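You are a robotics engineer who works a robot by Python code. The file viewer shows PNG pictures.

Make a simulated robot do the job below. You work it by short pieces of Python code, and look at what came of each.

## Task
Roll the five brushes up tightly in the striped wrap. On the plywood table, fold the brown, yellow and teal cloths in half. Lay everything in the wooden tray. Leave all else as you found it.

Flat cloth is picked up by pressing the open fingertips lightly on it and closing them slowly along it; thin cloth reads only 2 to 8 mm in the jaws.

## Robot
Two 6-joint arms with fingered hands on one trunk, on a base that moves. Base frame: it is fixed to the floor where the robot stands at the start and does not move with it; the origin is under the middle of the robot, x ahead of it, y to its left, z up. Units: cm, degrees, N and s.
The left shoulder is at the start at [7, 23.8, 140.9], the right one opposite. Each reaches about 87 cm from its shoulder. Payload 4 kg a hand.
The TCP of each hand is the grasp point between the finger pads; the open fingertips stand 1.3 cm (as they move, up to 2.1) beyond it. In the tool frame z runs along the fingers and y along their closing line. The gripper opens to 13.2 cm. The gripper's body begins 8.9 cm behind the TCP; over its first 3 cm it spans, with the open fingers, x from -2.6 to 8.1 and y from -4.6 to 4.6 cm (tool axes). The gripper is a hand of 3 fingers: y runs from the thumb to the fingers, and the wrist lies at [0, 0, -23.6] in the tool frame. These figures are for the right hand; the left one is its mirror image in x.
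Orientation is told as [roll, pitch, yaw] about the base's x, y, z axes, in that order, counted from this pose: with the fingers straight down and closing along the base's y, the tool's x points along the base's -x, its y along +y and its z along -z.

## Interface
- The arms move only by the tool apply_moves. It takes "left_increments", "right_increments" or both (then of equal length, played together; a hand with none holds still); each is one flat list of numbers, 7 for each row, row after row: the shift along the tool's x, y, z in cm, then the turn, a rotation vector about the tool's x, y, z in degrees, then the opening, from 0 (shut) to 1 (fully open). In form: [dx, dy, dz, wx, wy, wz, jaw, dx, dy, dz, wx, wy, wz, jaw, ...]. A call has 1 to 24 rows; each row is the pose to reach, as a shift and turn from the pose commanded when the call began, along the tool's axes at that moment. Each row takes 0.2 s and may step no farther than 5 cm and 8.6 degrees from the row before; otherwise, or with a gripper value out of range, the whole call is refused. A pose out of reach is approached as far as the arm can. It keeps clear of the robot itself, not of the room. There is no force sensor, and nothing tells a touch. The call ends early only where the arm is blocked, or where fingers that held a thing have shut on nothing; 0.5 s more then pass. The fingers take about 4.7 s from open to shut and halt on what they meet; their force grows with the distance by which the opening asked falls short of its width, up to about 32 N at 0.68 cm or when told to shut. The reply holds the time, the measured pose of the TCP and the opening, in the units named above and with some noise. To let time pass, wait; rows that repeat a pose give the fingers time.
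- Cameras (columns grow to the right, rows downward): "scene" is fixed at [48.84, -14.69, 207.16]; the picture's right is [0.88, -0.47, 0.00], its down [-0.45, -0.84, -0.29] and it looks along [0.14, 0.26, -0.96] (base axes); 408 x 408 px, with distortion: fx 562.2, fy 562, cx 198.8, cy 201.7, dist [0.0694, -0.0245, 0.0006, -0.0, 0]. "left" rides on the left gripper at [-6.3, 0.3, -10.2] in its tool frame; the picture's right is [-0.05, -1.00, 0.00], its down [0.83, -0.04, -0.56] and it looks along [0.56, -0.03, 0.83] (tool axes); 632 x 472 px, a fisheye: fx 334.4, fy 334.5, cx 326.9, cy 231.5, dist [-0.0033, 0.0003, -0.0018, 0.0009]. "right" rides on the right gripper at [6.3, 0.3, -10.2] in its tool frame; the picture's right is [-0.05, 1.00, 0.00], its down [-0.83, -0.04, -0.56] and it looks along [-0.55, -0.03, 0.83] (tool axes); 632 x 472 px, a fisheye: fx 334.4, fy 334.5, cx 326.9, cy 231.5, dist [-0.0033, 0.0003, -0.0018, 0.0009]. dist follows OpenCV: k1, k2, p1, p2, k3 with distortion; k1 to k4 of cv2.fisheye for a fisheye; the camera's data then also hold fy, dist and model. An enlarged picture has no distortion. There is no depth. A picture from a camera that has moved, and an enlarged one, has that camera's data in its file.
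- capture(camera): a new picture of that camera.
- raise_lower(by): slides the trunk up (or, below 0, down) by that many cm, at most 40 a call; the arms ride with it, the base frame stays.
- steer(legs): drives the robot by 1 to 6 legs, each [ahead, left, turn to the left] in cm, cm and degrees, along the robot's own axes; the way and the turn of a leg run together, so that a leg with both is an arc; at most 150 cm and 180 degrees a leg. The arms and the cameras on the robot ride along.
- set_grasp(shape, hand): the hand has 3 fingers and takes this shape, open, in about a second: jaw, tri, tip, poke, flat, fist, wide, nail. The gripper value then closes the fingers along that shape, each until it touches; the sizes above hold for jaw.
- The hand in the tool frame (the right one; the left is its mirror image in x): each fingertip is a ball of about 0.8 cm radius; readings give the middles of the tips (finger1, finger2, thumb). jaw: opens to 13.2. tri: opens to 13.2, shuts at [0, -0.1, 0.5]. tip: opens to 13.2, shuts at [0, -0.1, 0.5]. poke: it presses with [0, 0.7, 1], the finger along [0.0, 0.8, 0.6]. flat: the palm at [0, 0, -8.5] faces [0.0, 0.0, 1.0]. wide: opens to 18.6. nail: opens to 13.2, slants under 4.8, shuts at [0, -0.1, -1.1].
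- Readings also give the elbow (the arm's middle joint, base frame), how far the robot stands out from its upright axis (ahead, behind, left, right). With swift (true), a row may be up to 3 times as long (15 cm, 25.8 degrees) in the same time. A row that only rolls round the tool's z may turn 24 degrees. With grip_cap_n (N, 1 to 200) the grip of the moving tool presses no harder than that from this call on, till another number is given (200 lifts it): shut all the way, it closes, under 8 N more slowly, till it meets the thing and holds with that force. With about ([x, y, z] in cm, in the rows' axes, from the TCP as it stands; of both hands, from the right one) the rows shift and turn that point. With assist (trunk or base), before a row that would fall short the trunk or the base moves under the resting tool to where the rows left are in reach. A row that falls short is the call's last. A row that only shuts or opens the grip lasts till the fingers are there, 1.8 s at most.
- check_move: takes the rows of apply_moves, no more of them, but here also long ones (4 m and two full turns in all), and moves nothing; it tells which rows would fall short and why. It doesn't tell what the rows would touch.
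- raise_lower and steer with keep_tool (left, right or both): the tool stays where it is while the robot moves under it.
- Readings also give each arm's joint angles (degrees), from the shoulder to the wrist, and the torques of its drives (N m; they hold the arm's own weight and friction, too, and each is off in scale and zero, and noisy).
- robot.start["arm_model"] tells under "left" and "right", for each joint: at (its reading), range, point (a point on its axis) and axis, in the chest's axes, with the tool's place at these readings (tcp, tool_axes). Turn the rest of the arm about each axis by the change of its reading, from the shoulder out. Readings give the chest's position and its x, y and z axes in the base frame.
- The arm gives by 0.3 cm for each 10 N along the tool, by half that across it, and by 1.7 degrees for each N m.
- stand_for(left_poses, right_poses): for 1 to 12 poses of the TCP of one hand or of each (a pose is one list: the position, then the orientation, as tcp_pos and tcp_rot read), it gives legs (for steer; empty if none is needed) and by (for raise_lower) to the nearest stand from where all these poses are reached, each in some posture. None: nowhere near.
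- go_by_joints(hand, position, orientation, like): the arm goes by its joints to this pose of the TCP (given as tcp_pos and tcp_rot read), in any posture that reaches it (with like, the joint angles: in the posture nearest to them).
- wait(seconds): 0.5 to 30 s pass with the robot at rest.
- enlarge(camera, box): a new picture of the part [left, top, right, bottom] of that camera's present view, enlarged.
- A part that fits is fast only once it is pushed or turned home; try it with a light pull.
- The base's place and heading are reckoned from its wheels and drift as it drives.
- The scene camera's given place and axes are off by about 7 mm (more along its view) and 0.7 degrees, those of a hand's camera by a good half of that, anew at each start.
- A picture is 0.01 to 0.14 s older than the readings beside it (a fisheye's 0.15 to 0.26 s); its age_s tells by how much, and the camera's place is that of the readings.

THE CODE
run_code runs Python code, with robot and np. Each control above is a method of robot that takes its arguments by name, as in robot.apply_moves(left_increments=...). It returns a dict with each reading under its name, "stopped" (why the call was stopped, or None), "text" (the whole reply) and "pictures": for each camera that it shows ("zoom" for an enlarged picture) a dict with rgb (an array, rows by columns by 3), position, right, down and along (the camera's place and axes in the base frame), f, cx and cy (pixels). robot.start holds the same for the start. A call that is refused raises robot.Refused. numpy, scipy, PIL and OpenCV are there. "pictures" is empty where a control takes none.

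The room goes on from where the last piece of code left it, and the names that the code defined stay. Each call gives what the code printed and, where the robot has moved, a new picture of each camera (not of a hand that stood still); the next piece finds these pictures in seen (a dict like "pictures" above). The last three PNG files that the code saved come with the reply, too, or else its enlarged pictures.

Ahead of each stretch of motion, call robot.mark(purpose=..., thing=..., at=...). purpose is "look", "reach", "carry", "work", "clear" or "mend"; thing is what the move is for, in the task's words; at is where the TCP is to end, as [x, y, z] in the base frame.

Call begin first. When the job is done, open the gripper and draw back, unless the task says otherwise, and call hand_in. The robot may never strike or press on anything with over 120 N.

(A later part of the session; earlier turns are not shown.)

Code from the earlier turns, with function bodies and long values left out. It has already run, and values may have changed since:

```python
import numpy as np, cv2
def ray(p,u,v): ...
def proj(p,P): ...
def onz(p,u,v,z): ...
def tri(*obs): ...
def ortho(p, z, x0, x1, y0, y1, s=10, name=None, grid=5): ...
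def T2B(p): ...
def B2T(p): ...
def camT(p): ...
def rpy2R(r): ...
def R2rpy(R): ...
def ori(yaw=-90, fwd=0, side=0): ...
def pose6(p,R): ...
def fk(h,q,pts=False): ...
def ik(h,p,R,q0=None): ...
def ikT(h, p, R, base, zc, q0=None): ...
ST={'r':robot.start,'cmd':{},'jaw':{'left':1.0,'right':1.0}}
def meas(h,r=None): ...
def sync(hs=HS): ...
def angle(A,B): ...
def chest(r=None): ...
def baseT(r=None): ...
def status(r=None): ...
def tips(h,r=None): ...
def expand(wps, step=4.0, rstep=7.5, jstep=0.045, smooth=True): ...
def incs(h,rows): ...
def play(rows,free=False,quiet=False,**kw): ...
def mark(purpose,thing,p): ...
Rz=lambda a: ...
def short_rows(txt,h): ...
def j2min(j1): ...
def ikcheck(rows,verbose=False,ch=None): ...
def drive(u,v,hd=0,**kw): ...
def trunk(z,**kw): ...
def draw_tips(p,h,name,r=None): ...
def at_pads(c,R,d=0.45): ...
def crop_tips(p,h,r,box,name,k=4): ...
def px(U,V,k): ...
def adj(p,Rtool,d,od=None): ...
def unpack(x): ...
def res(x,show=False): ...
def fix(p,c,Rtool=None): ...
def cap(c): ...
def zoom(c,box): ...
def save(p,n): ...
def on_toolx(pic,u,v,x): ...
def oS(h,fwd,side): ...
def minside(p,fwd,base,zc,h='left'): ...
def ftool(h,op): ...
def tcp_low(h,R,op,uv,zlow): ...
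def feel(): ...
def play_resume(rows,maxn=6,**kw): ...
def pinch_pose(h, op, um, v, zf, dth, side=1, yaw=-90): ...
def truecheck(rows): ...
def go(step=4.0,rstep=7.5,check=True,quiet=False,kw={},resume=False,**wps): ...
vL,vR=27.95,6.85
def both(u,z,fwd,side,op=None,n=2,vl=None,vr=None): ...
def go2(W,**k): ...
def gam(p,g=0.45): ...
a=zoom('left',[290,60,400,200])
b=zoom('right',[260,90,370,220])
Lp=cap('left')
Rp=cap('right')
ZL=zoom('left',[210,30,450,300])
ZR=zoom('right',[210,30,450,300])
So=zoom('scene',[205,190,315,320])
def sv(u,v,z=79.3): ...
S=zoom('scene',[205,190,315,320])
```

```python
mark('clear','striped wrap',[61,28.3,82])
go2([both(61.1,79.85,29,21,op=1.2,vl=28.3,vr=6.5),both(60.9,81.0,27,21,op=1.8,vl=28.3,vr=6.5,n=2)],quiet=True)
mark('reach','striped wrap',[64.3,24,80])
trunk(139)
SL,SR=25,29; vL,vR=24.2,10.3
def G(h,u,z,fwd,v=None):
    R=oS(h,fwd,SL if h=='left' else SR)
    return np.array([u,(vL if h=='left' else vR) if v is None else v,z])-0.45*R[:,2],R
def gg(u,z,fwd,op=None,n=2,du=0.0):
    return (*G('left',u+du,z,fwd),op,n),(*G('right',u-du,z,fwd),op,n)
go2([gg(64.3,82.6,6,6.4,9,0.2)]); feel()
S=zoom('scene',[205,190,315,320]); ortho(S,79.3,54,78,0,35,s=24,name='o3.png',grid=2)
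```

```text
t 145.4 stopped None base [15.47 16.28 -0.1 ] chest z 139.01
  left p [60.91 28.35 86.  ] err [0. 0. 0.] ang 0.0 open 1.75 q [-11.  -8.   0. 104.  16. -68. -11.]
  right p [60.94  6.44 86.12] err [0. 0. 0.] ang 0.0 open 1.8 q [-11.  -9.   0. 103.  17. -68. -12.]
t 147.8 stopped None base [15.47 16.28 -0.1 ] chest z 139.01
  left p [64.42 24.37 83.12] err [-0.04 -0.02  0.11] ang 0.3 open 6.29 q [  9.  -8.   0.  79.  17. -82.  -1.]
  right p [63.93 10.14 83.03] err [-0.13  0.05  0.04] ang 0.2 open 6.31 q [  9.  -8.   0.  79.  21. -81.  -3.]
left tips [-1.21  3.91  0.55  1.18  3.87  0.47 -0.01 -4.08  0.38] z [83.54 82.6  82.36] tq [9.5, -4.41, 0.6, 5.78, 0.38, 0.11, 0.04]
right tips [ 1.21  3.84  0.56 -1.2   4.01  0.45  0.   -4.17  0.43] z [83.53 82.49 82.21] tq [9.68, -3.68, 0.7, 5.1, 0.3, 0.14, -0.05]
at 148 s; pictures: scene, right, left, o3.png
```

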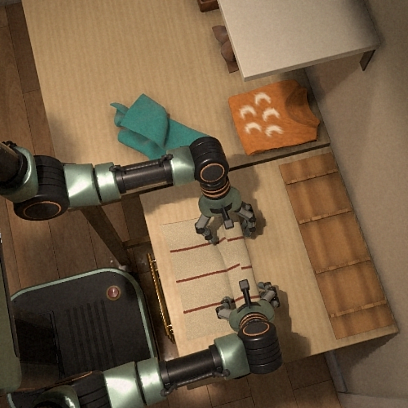

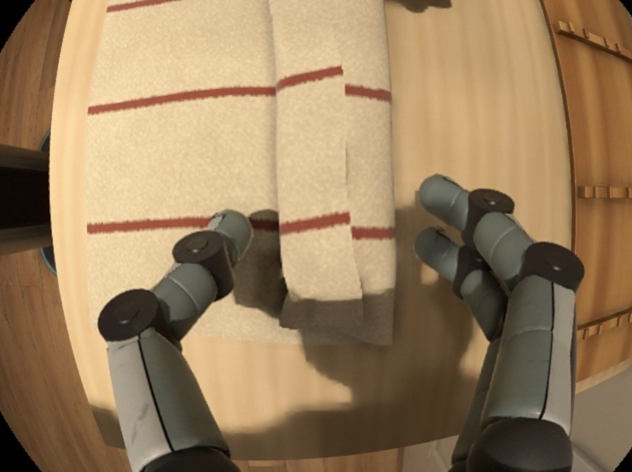

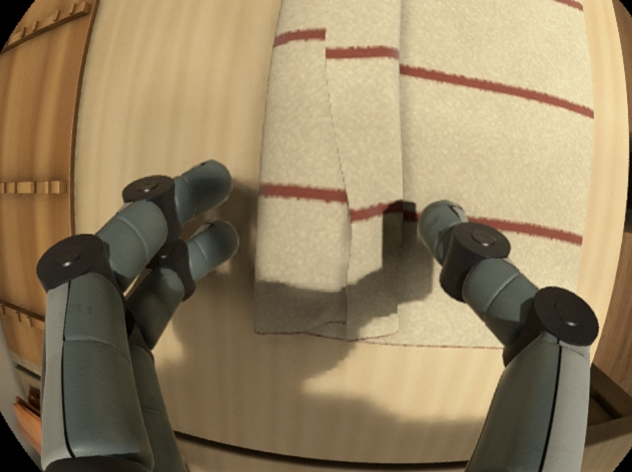

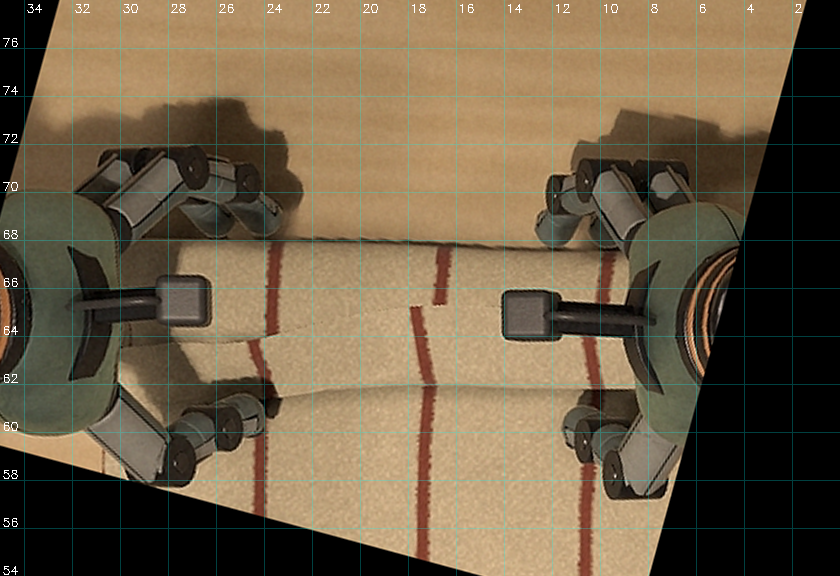

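```python
mark('work','striped wrap',[64.8,24.2,79.9])
go2([gg(64.75,80.6,5,6.8,2,0.1),gg(64.75,79.5,4.5,6.8,2,0.1),gg(64.8,79.48,5.5,5.0,4,0.1),gg(64.85,79.46,7,3.6,4,0.1),gg(64.85,79.46,8,2.6,4,0.1),gg(64.85,79.46,8,2.6,2,0.1)],resume=True,kw=dict(grip_cap_n=6)); feel()
S=zoom('scene',[205,190,315,320]); ortho(S,79.3,54,78,0,35,s=24,name='o3.png',grid=2)
save(zoom('left',[190,90,470,370]),'z1.png'); save(zoom('right',[190,90,470,370]),'z2.png')
```

```text
t 151.9 stopped None base [15.48 16.28 -0.1 ] chest z 139.01
  left p [64.92 24.36 80.  ] err [ 0.02 -0.03  0.14] ang 0.2 open 2.26 q [ 10.  -8.   0.  73.  18. -75.  -4.]
  right p [64.62 10.16 79.85] err [-0.08  0.08  0.  ] ang 0.3 open 2.59 q [ 10.  -8.   0.  71.  22. -74.  -6.]
left tips [-1.2   1.95  0.55  1.2   1.98  0.38 -0.04 -1.93  0.42] z [80.27 79.43 79.38] tq [9.59, -3.79, -0.03, 5.39, 0.34, -0.1, 0.04]
right tips [ 1.22  2.02  0.39 -1.22  2.06  0.51 -0.04 -1.92  0.32] z [80.37 79.11 79.29] tq [9.87, -3.22, 0.47, 4.51, 0.37, 0.01, -0.05]
at 153 s; pictures: scene, right, left, o3.png, z1.png, z2.png
```

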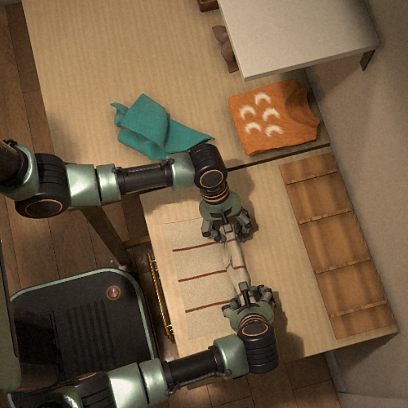

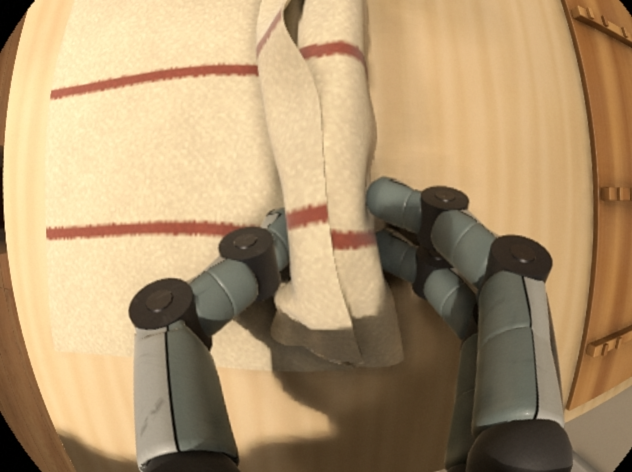

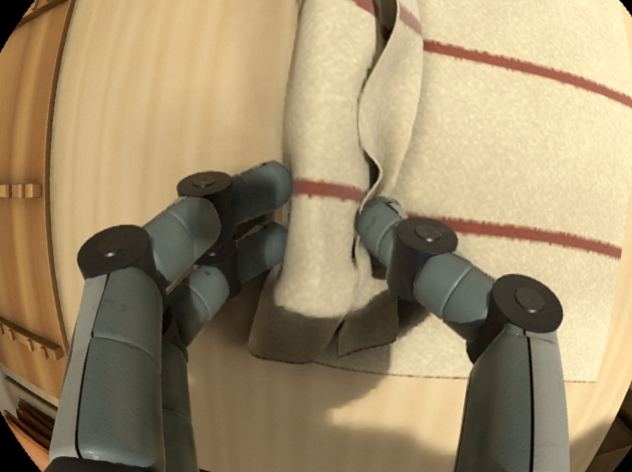

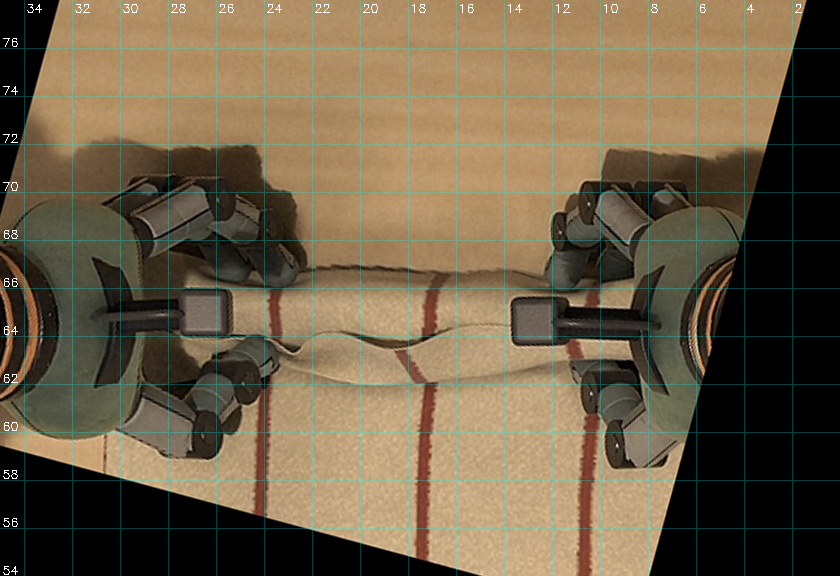

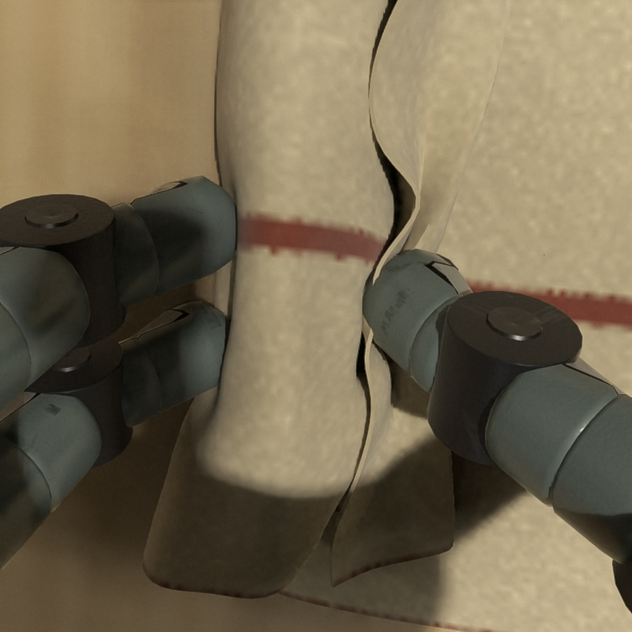

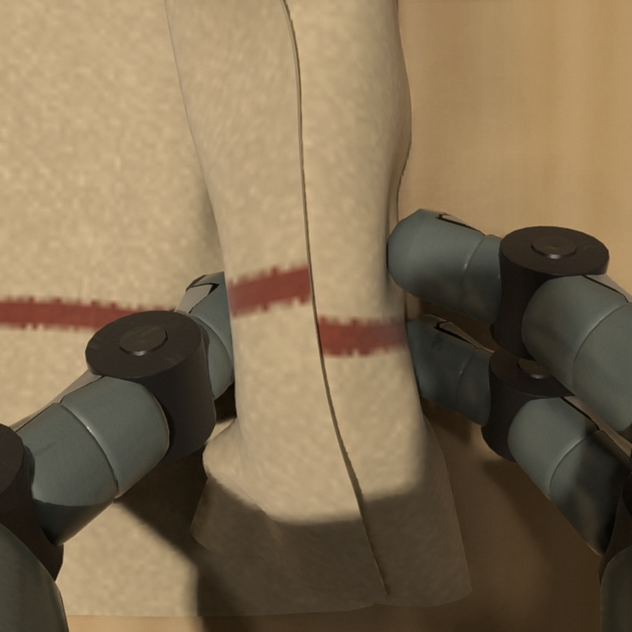

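```python
go2([gg(64.85,79.46,8,1.5,3,0.1),gg(64.85,79.46,8,1.5,2,0.1)],resume=True,kw=dict(grip_cap_n=6))
W=[]
for f in (15,22,29,36,43,50):
    z=78.3+0.15+max(0.8+1.9*np.sin(np.radians(f)),3.0*np.sin(np.radians(f))-1.75*np.cos(np.radians(f))+1.2)
    W.append(gg(64.85-0.8*(f-8)/42,z,f,None,1,0.1)); print(f,z)
mark('work','striped wrap',W[-1][0][0])
go2(W,resume=True); feel()
S=zoom('scene',[205,190,315,320]); ortho(S,80,54,78,0,35,s=24,name='o3.png',grid=2)
save(zoom('left',[190,90,470,370]),'z1.png'); save(zoom('right',[190,90,470,370]),'z2.png')
```

```text
t 157.9 stopped None base [15.47 16.28 -0.1 ] chest z 139.01
  left p [64.93 24.36 80.01] err [ 0.03 -0.03  0.15] ang 0.1 open 1.97 q [ 10.  -8.   0.  73.  18. -75.  -4.]
  right p [64.63 10.15 79.88] err [-0.07  0.07  0.03] ang 0.3 open 1.85 q [ 10.  -8.   0.  71.  22. -74.  -6.]
15 79.7417561856948
22 79.96175252749023
29 80.17113827846805
36 80.3667919793557
43 80.54579688411874
50 80.8232550124055
t 159.6 stopped None base [15.47 16.28 -0.1 ] chest z 139.01
  left p [63.83 24.4  81.12] err [-0.01  0.01  0.03] ang 0.3 open 1.87 q [-13.  -9.   0.  85.  41. -32. -45.]
  right p [63.53 10.1  81.12] err [-0.12  0.01  0.04] ang 0.3 open 1.63 q [-12.  -9.   0.  83.  48. -35. -51.]
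left tips [-1.21  1.61  0.42  1.15  1.74  0.46  0.   -1.62  0.28] z [82.43 81.86 79.72] tq [4.55, -4.24, 0.22, 6.15, 0.45, 0.26, 0.01]
right tips [ 1.23  1.45  0.42 -1.26  1.52  0.49 -0.03 -1.35  0.27] z [82.38 81.62 79.92] tq [4.49, -3.54, 0.55, 5.67, 0.36, 0.3, -0.02]
at 160 s; pictures: scene, right, left, o3.png, z1.png, z2.png
```

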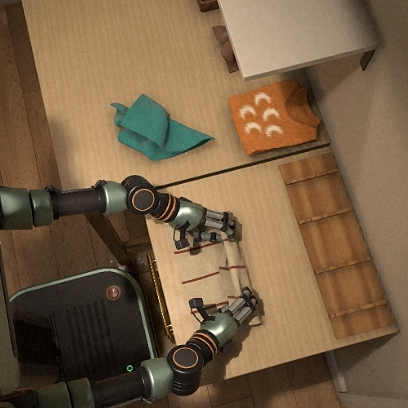

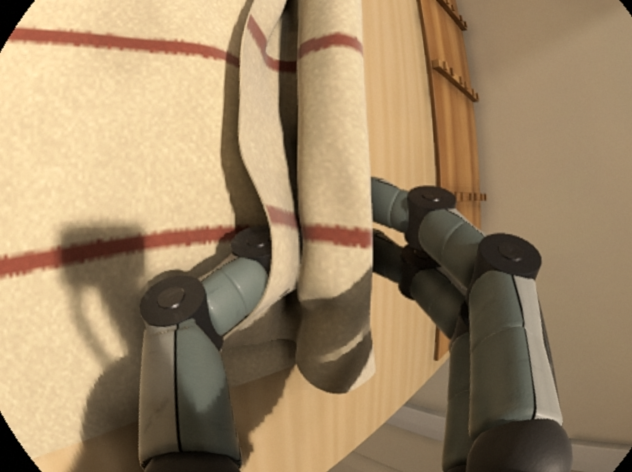

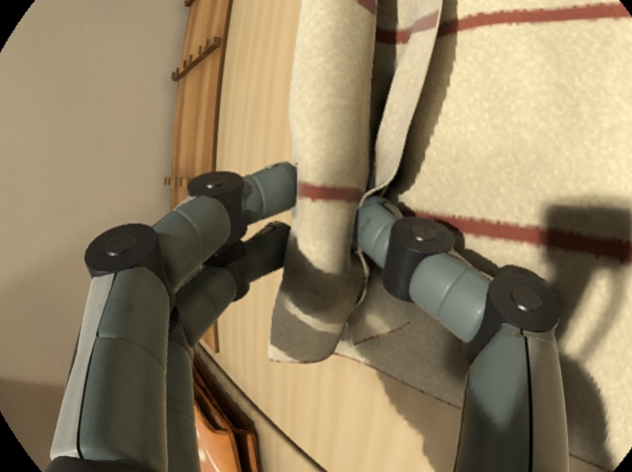

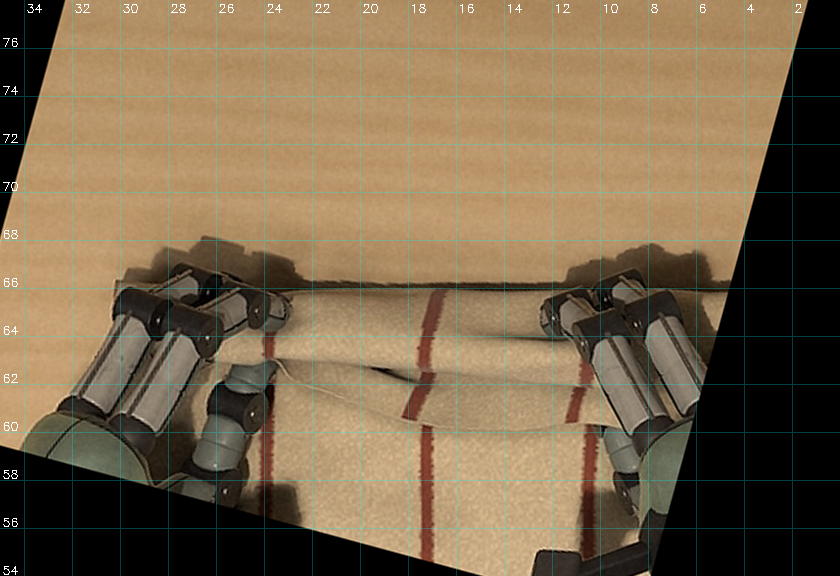

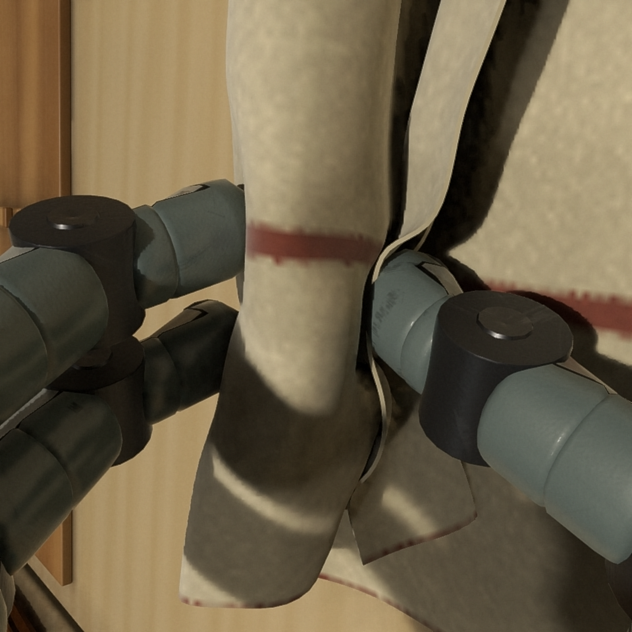

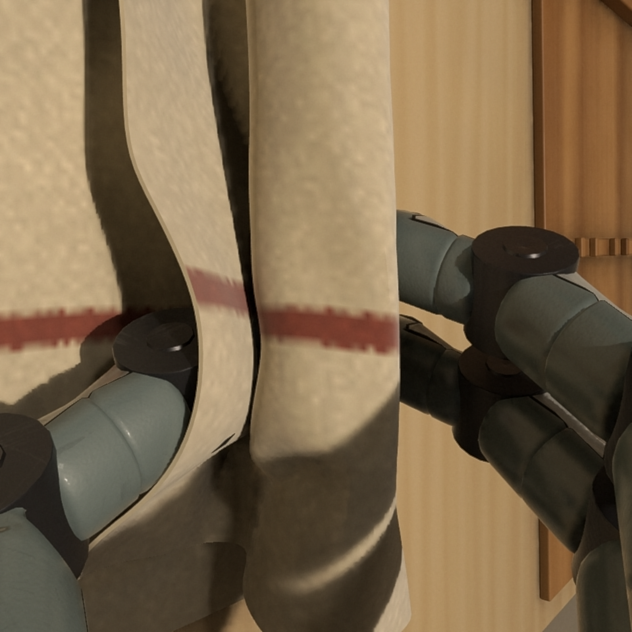

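```python
def ff(u,z,fwd,op,n=2,du=0.1):
    s=(op+1.7)/2; a=np.radians(fwd)
    return gg(u-s*np.cos(a),z-s*np.sin(a),fwd,op,n,du)
W=[ff(64.6,82.05,42,2.2),ff(64.0,81.8,32,2.8),ff(63.0,81.55,26,3.2)]
mark('work','striped wrap',W[-1][0][0])
go2(W,resume=True); feel(); print(tips('left'),tips('right'))
def look3(z=80):
    S=zoom('scene',[165,190,315,340]); ortho(S,z,45,75,0,35,s=24,name='o3.png',grid=2)
    save(np.hstack([zoom('left',[170,60,490,400])['rgb'],zoom('right',[170,60,490,400])['rgb']]),'z1.png')
look3()
```

```text
t 161.9 stopped None base [15.47 16.28 -0.1 ] chest z 139.01
  left p [60.77 24.37 80.93] err [ 0.05 -0.02  0.09] ang 0.4 open 3.1 q [ -9. -10.   0.  92.  20. -60. -16.]
  right p [60.49 10.04 80.89] err [-0.04 -0.04  0.06] ang 0.1 open 3.17 q [ -9. -10.   0.  90.  25. -60. -19.]
left tips [-1.18  2.3   0.52  1.25  2.38  0.47  0.01 -2.49  0.43] z [81.97 81.12 79.48] tq [5.85, -3.76, 0.2, 5.95, 0.47, 0.03, 0.08]
right tips [ 1.21  2.39  0.52 -1.23  2.42  0.51  0.02 -2.5   0.37] z [82.06 81.01 79.51] tq [5.09, -3.85, 0.82, 5.15, 0.38, 0.17, -0.05]
[[62.83 23.09 81.97]
 [63.32 25.31 81.12]
 [58.71 24.18 79.48]] [[62.58 11.35 82.06]
 [63.12  9.21 81.01]
 [58.38 10.24 79.51]]
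at 162 s; pictures: scene, right, left, o3.png, z1.png
```

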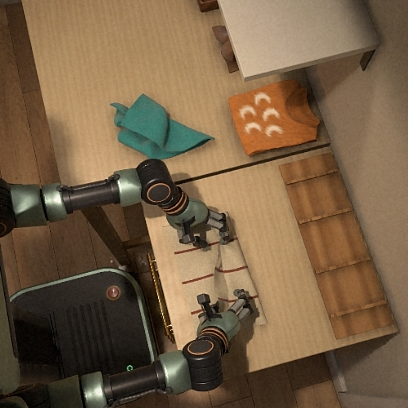

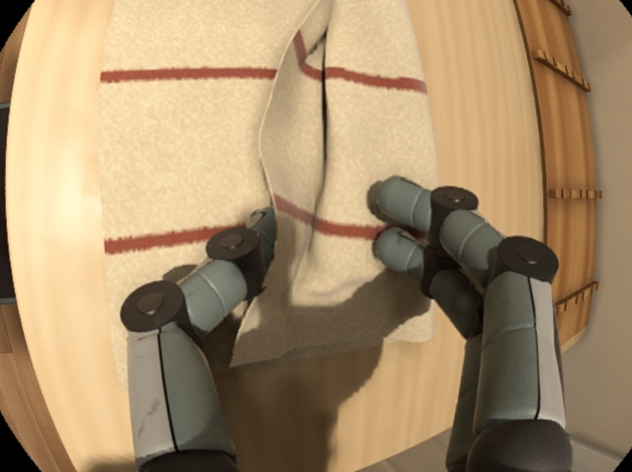

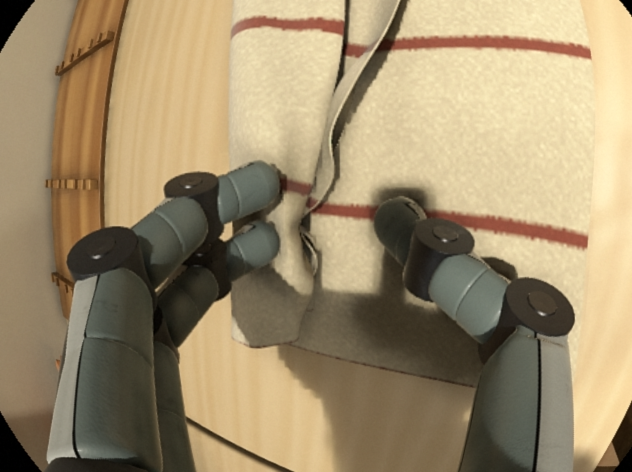

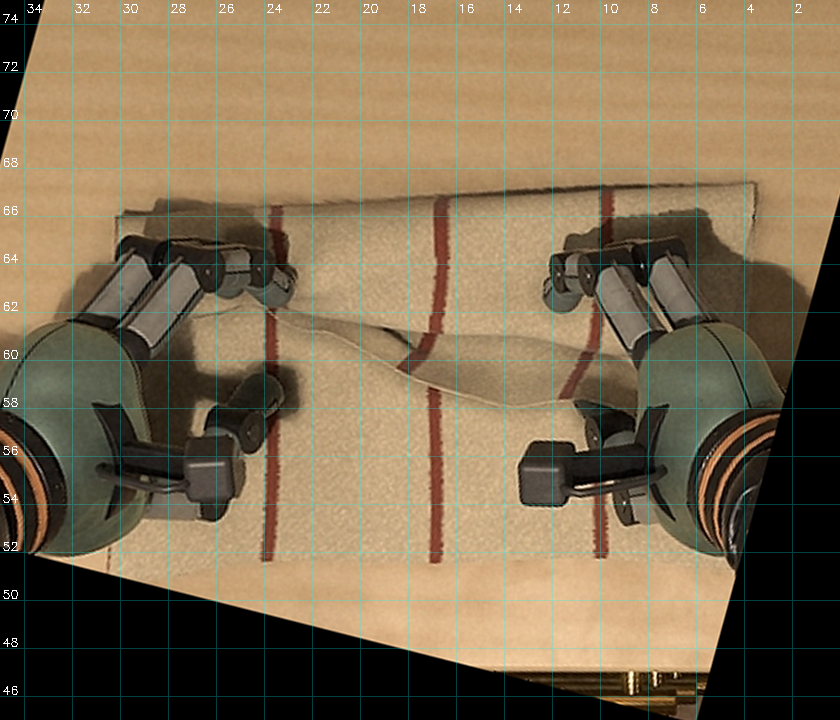

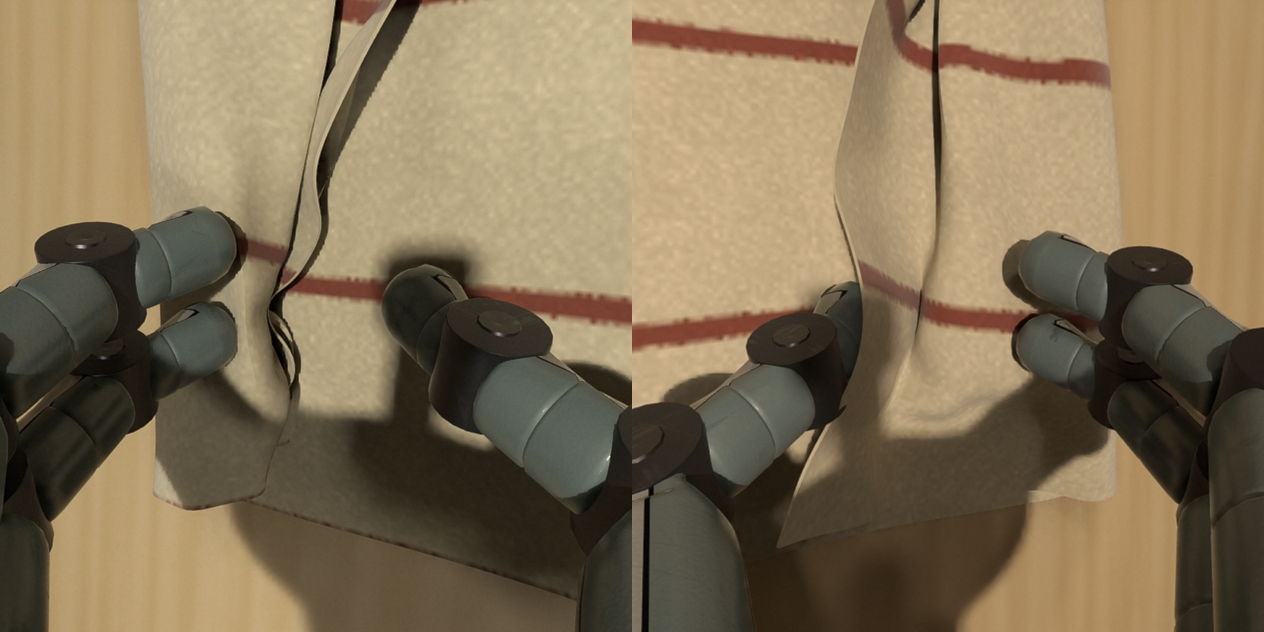

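```python
mark('reach','striped wrap',[64,24.2,82.5])
a=ff(62.6,82.2,26,4.6,3); b=ff(64.2,84.0,16,5.6,3)
c=((*G('left',64.2,82.4,5),5.0,3),(*G('right',63.6,82.4,4),7.2,3))
go2([a,b,c],resume=True); look3(79.7)
```

```text
left hand would fall short: row 3, 4, 5, 6 (row 3: the arm would meet the robot's body; short by 0.5 cm and 0.0 degrees; another posture of the arm reaches the last pose; with assist the robot looks for a place from which the rows are in reach)
left fingertips at the last pose, as now bent (base frame): [[69.9, 7.8, 83.1], [70.6, 9.9, 82.1], [65.5, 9.9, 82.3]]
right fingertips at the last pose, as now bent (base frame): [[66.8, -3.5, 83.1], [66.4, -5.6, 81.9], [61.8, -3.5, 82.3]]
Traceback (most recent call last):
  File "code75", line 5, in <module>
    go2([a,b,c],resume=True); look3(79.7)
    ~~~^^^^^^^^^^^^^^^^^^^^^
  File "code66", line 6, in go2
    def go2(W,**k): go(left=[w[0] for w in W],right=[w[1] for w in W],**k)
                    ~~^^^^^^^^^^^^^^^^^^^^^^^^^^^^^^^^^^^^^^^^^^^^^^^^^^^^
  File "code58", line 13, in go
    ikcheck(rows); raise RuntimeError('out of reach')
                   ^^^^^^^^^^^^^^^^^^^^^^^^^^^^^^^^^^
RuntimeError: out of reach
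at 162 s; pictures: scene
```

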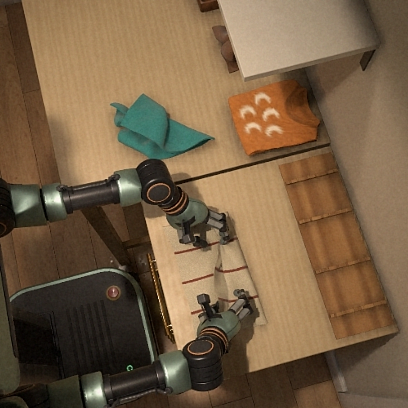

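```python
SL,SR=27,30.5
a=ff(62.6,82.2,24,4.6,3); b=ff(64.2,84.0,14,5.6,3)
c=((*G('left',64.2,82.4,5),5.0,3),(*G('right',63.6,82.4,4),7.2,3))
go2([a,b,c],resume=True); look3(79.7)
```

```text
t 164.6 stopped None base [15.48 16.28 -0.1 ] chest z 139.01
  left p [64.14 24.43 82.91] err [-0.02  0.02  0.11] ang 0.2 open 4.99 q [ 10.  -7.   0.  78.  20. -83.  -2.]
  right p [63.51 10.06 82.78] err [-0.06 -0.01 -0.01] ang 0.2 open 7.1 q [  9.  -7.   0.  77.  23. -82.  -3.]
at 165 s; pictures: scene, right, left, o3.png, z1.png
```

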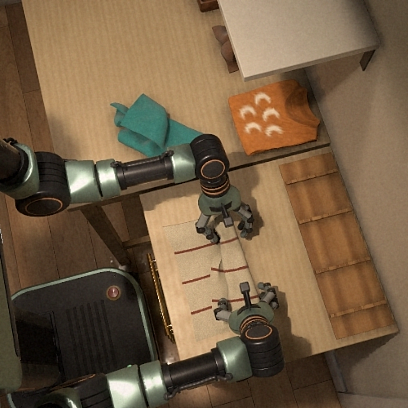

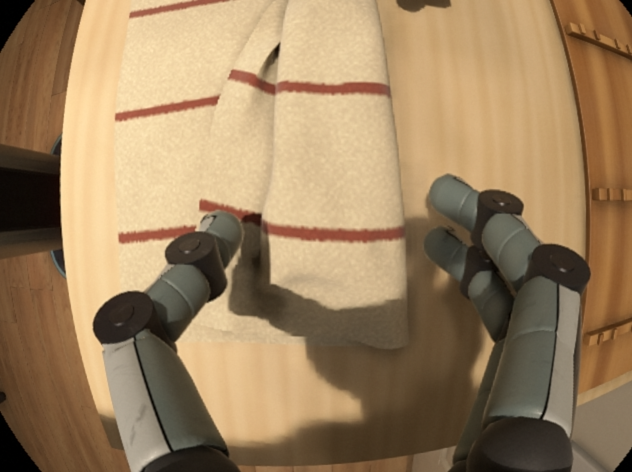

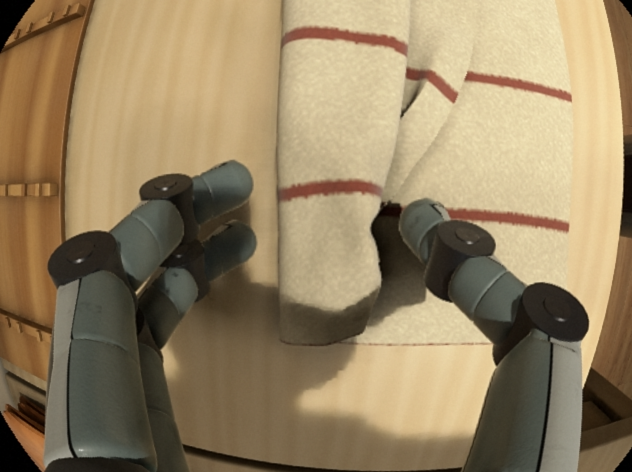

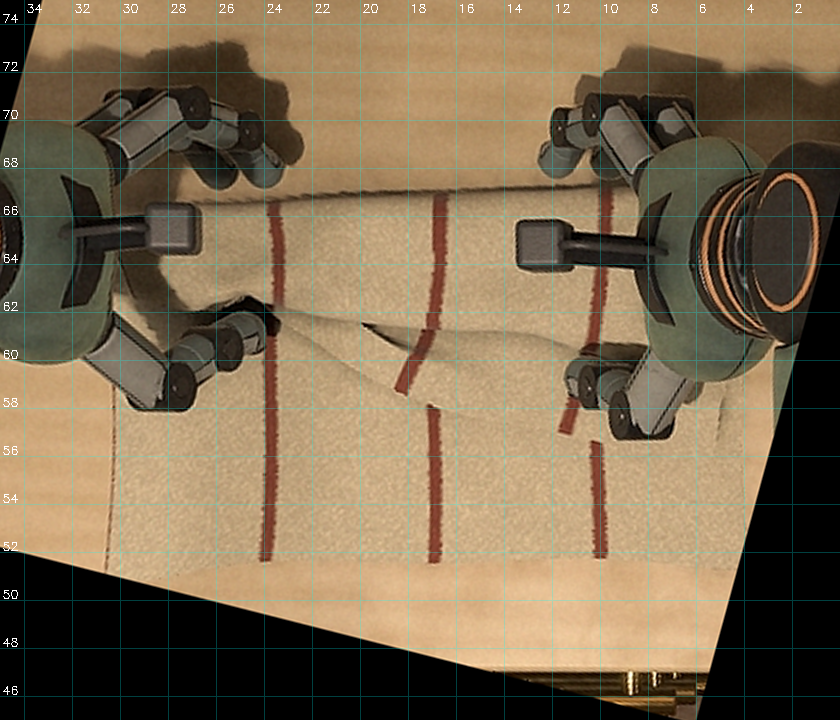

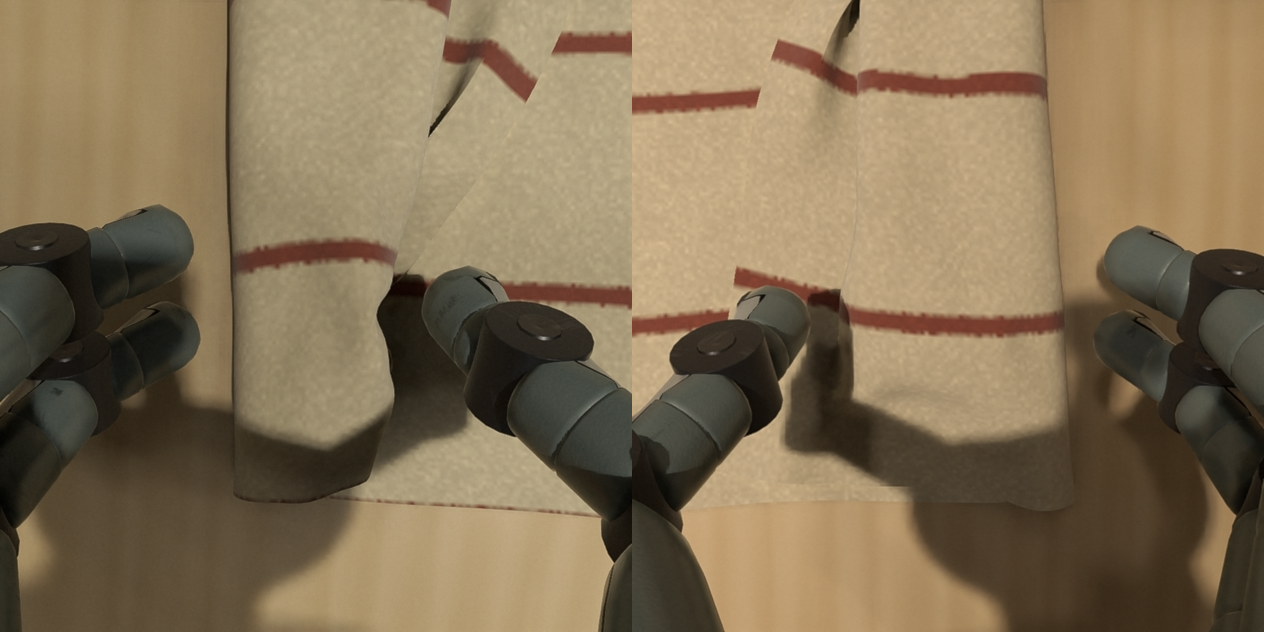

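```python
def tf(h,ut,uf,zl=79.27):
    # thumb ball at ut, far fingers at uf, thumb and the lower finger both at height zl
    s=SL if h=='left' else SR; span=uf-ut; d=1.2*np.sin(np.radians(s))
    f=np.degrees(np.arcsin((d+0.06)/span))
    return (*G(h,(ut+uf)/2,zl+span/2*np.sin(np.radians(f))-0.06,f),span-1.7)
def tt(l,r,n,zl=79.27): return (*tf('left',*l,zl),n),(*tf('right',*r,zl),n)
mark('work','striped wrap',[65,24.2,79.9])
go2([tt((61.0,67.8),(59.2,68.4),2,80.4),tt((61.0,67.8),(59.2,68.4),2),tt((61.9,67.3),(61.0,67.6),5),tt((62.7,67.0),(62.5,67.1),5),tt((63.3,66.7),(63.4,66.8),4),(tt((63.3,66.7),(63.4,66.8),2))],resume=True,kw=dict(grip_cap_n=6)); feel()
look3(80)
```

```text
t 169.0 stopped None base [15.48 16.28 -0.1 ] chest z 139.02
  left p [65.07 24.41 80.19] err [0.14 0.01 0.28] ang 0.3 open 1.99 q [  9.  -7.   0.  74.  21. -73.  -7.]
  right p [65.04 10.05 80.17] err [ 0.02 -0.02  0.25] ang 0.4 open 2.59 q [  9.  -7.   0.  72.  25. -72.  -9.]
left tips [-1.2   1.48  0.43  1.18  2.04  0.53 -0.04 -1.58  0.32] z [80.62 79.57 79.64] tq [6.59, -2.84, 0.38, 3.53, -0.27, -0.46, 0.16]
right tips [ 1.21  1.8   0.38 -1.2   2.39  0.56 -0.01 -1.96  0.34] z [80.81 79.58 79.48] tq [7.23, -2.22, 0.61, 3.2, -0.09, 0.02, 0.05]
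at 169 s; pictures: scene, right, left, o3.png, z1.png
```

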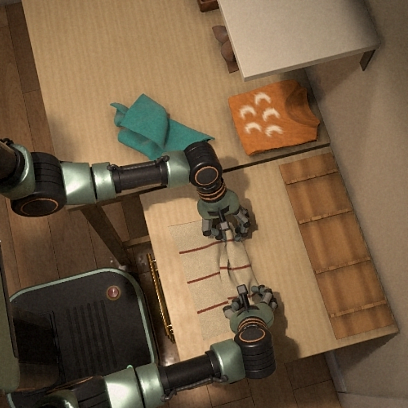

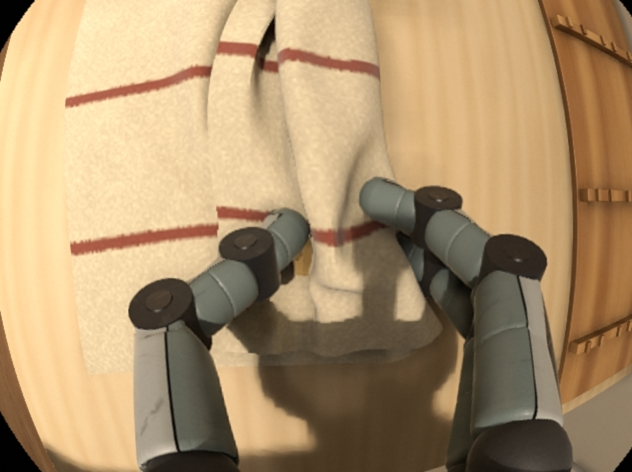

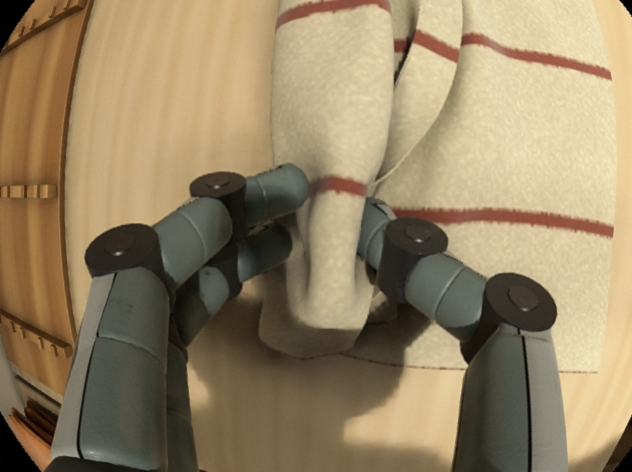

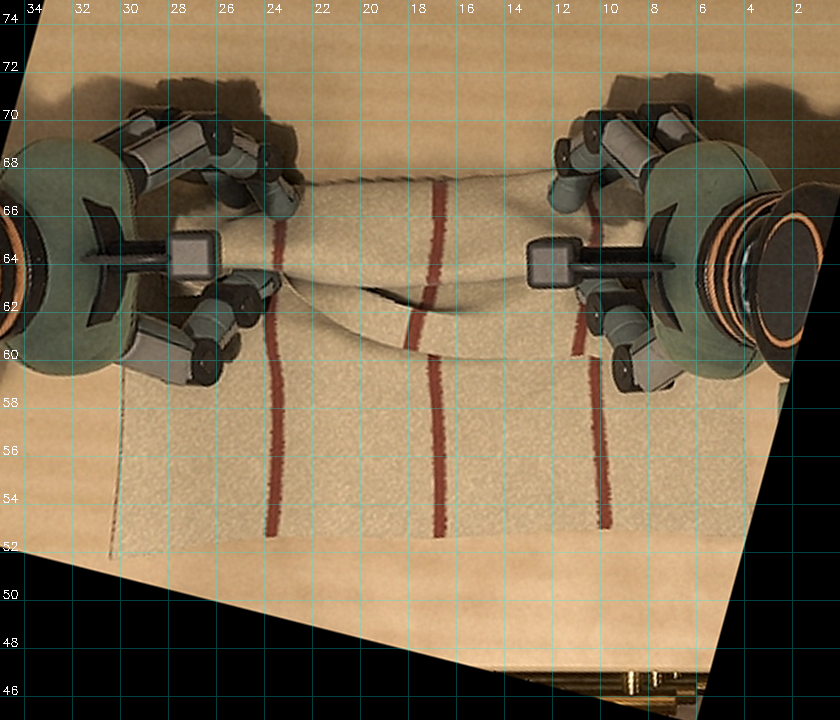

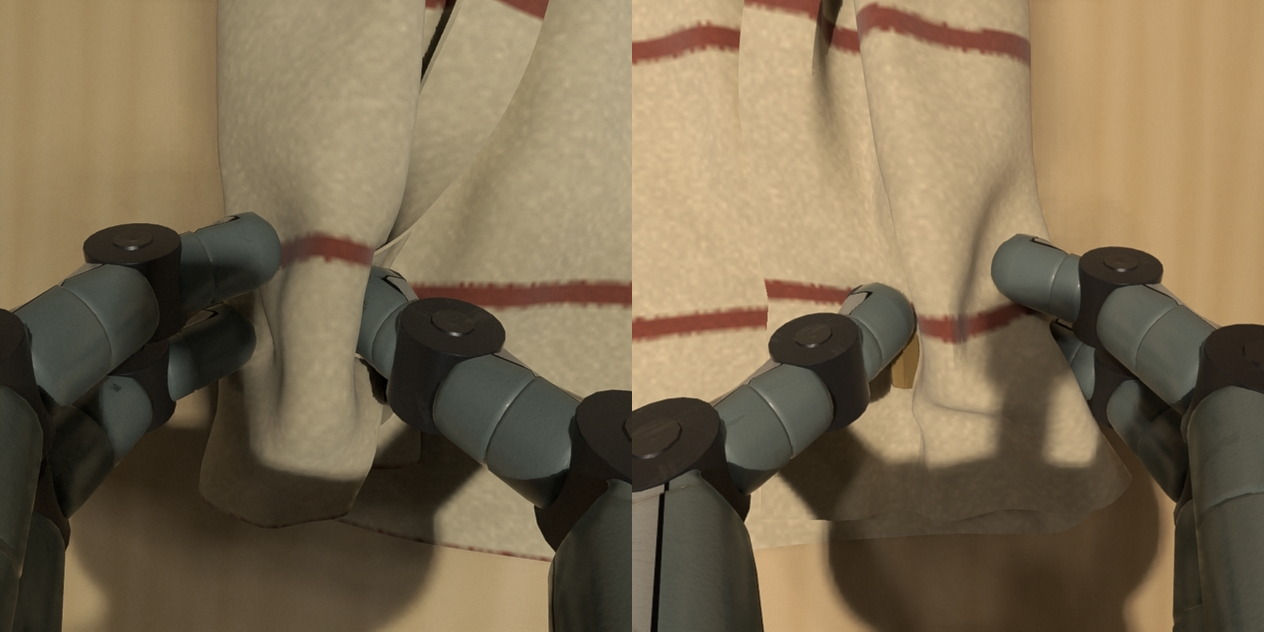

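```python
a=zoom('right',[255,215,355,315]); b=zoom('left',[330,230,430,340])
save(np.hstack([gam(a,.6),gam(b,.6)]),'z1.png')
Rp=cap('right'); print([onz(Rp,302,272,z) for z in (78.8,79.3)],tips('right'),tips('left'))
save(zoom('scene',[205,255,275,325]),'z2.png')
```

```text
[array([63.87,  8.26, 78.8 ]), array([63.82,  8.35, 79.3 ])] [[66.74 11.29 80.81]
 [67.6   9.31 79.58]
 [63.18 10.2  79.48]] [[66.49 23.15 80.62]
 [67.26 25.22 79.57]
 [63.56 24.23 79.64]]
at 174 s; pictures: z1.png, z2.png
```

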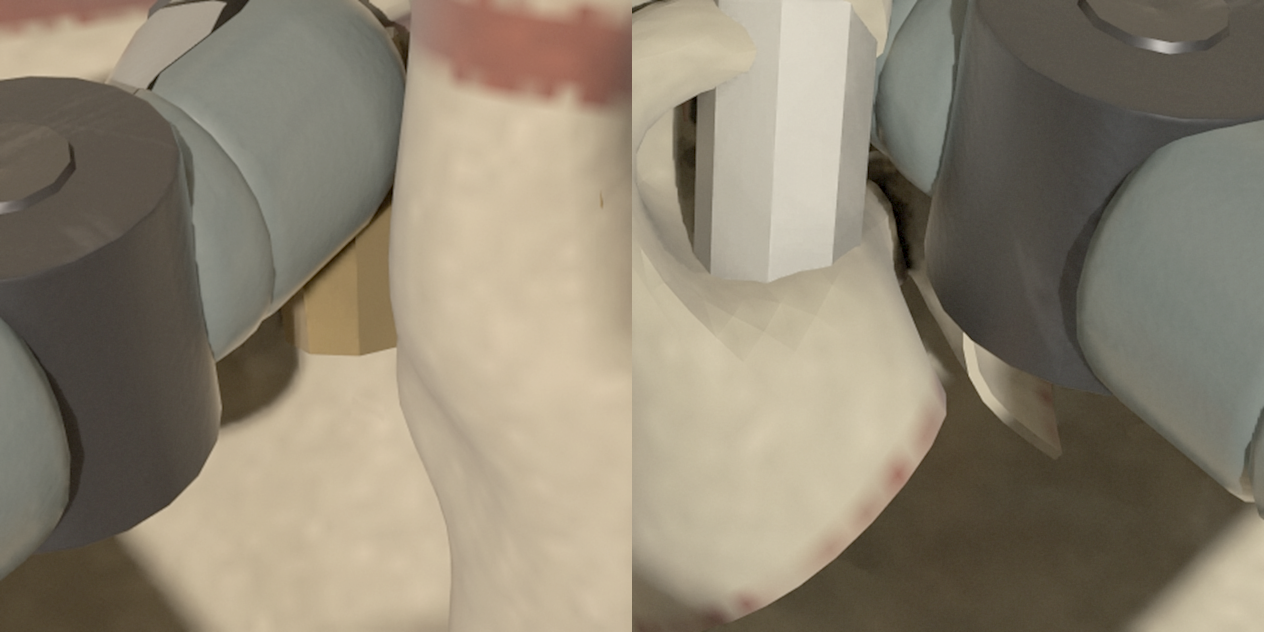

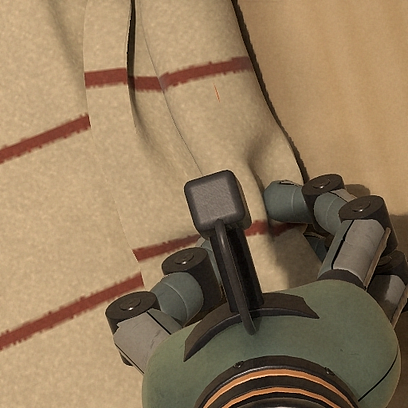

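```python
a=cap('left'); b=cap('right')
mark('mend','striped wrap',[65,24.2,82.5])
go2([tt((62.6,67.4),(62.4,67.8),2,79.9),tt((61.8,68.2),(61.4,68.6),3,80.6),tt((61.5,68.5),(61.2,68.8),3,82.4)],resume=True)
look3(80)
save(np.hstack([a['rgb'],b['rgb']]),'z2.png')
```

```text
t 179.8 stopped None base [15.47 16.28 -0.1 ] chest z 139.01
  left p [64.97 24.41 83.1 ] err [0.   0.01 0.06] ang 0.2 open 5.16 q [ 11.  -7.   0.  76.  20. -83.  -2.]
  right p [64.87 10.1  83.11] err [-0.09  0.03  0.05] ang 0.3 open 5.78 q [ 11.  -7.   0.  75.  23. -82.  -3.]
at 180 s; pictures: scene, right, left, o3.png, z1.png, z2.png
```

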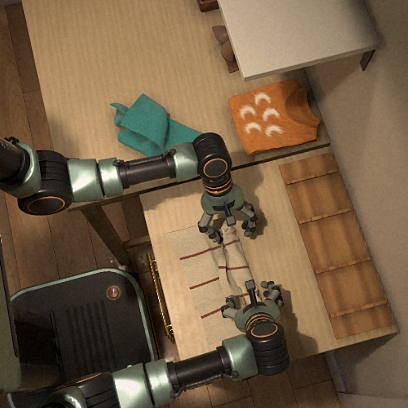

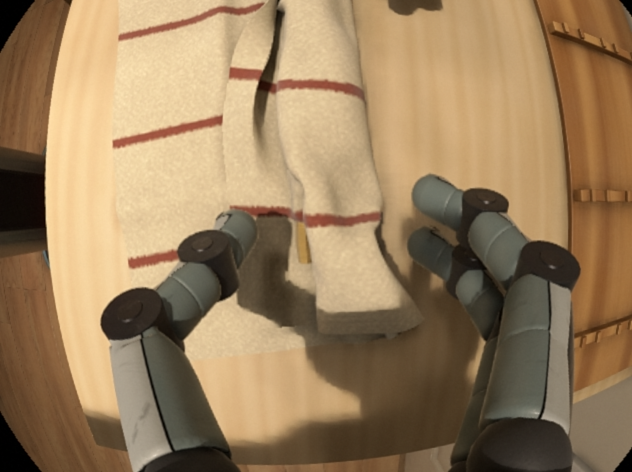

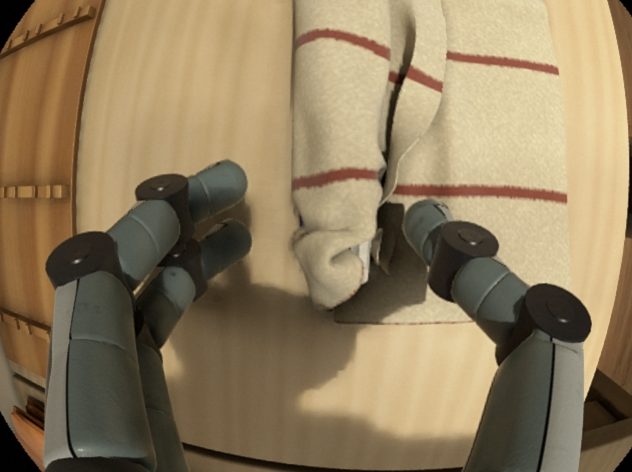

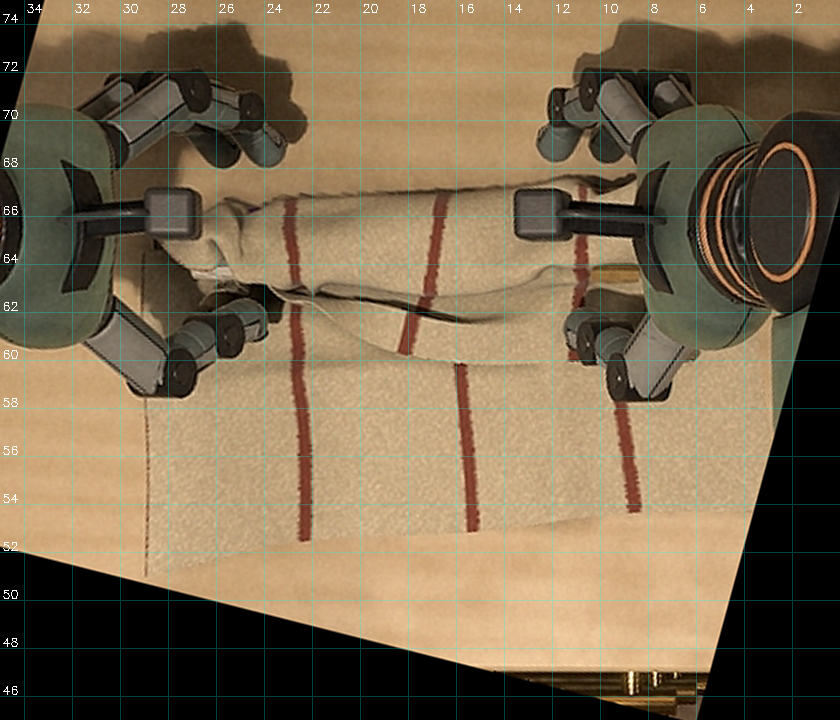

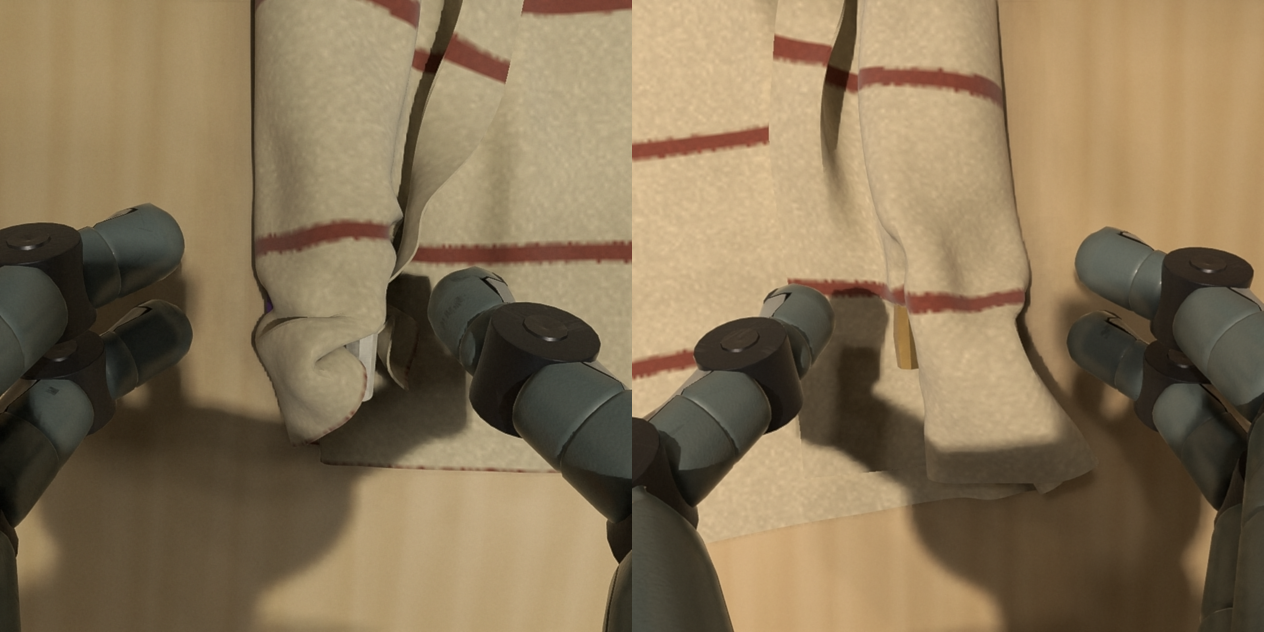

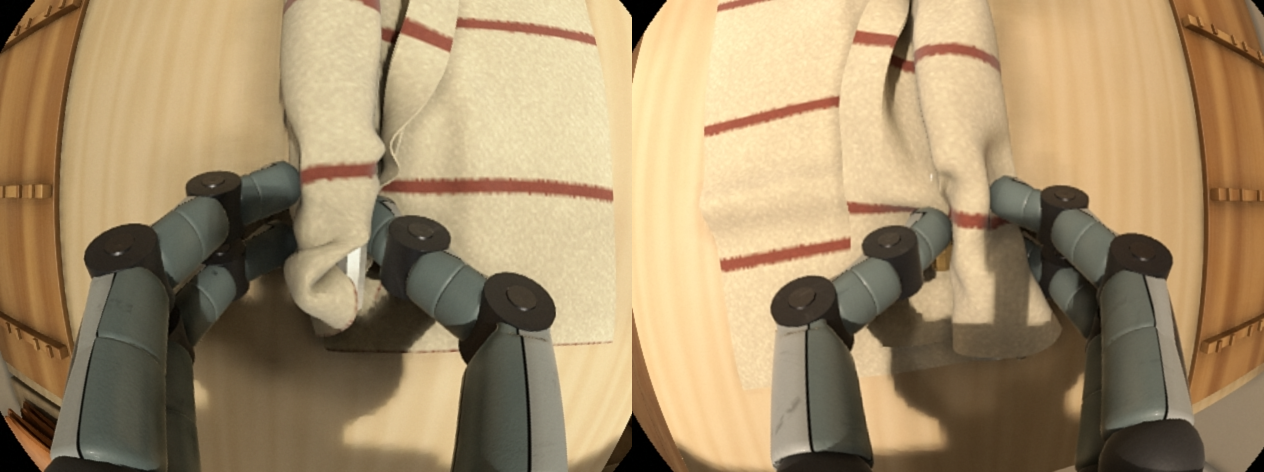

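```python
A=zoom('scene',[170,205,290,335]); t0=ST['r']['time']
a=zoom('left',[270,190,410,330]); b=zoom('right',[270,170,430,350])
save(np.hstack([gam(a,.7),gam(b,.7)]),'z1.png')
r=robot.wait(seconds=1); ST['r']=r; print(r['time'])
B=zoom('scene',[170,205,290,335])
save(cv2.resize(np.hstack([A['rgb'],B['rgb']]),None,fx=1.6,fy=1.6,interpolation=cv2.INTER_CUBIC),'z2.png')
```

```text
180.8
at 181 s; pictures: scene, z1.png, z2.png
```

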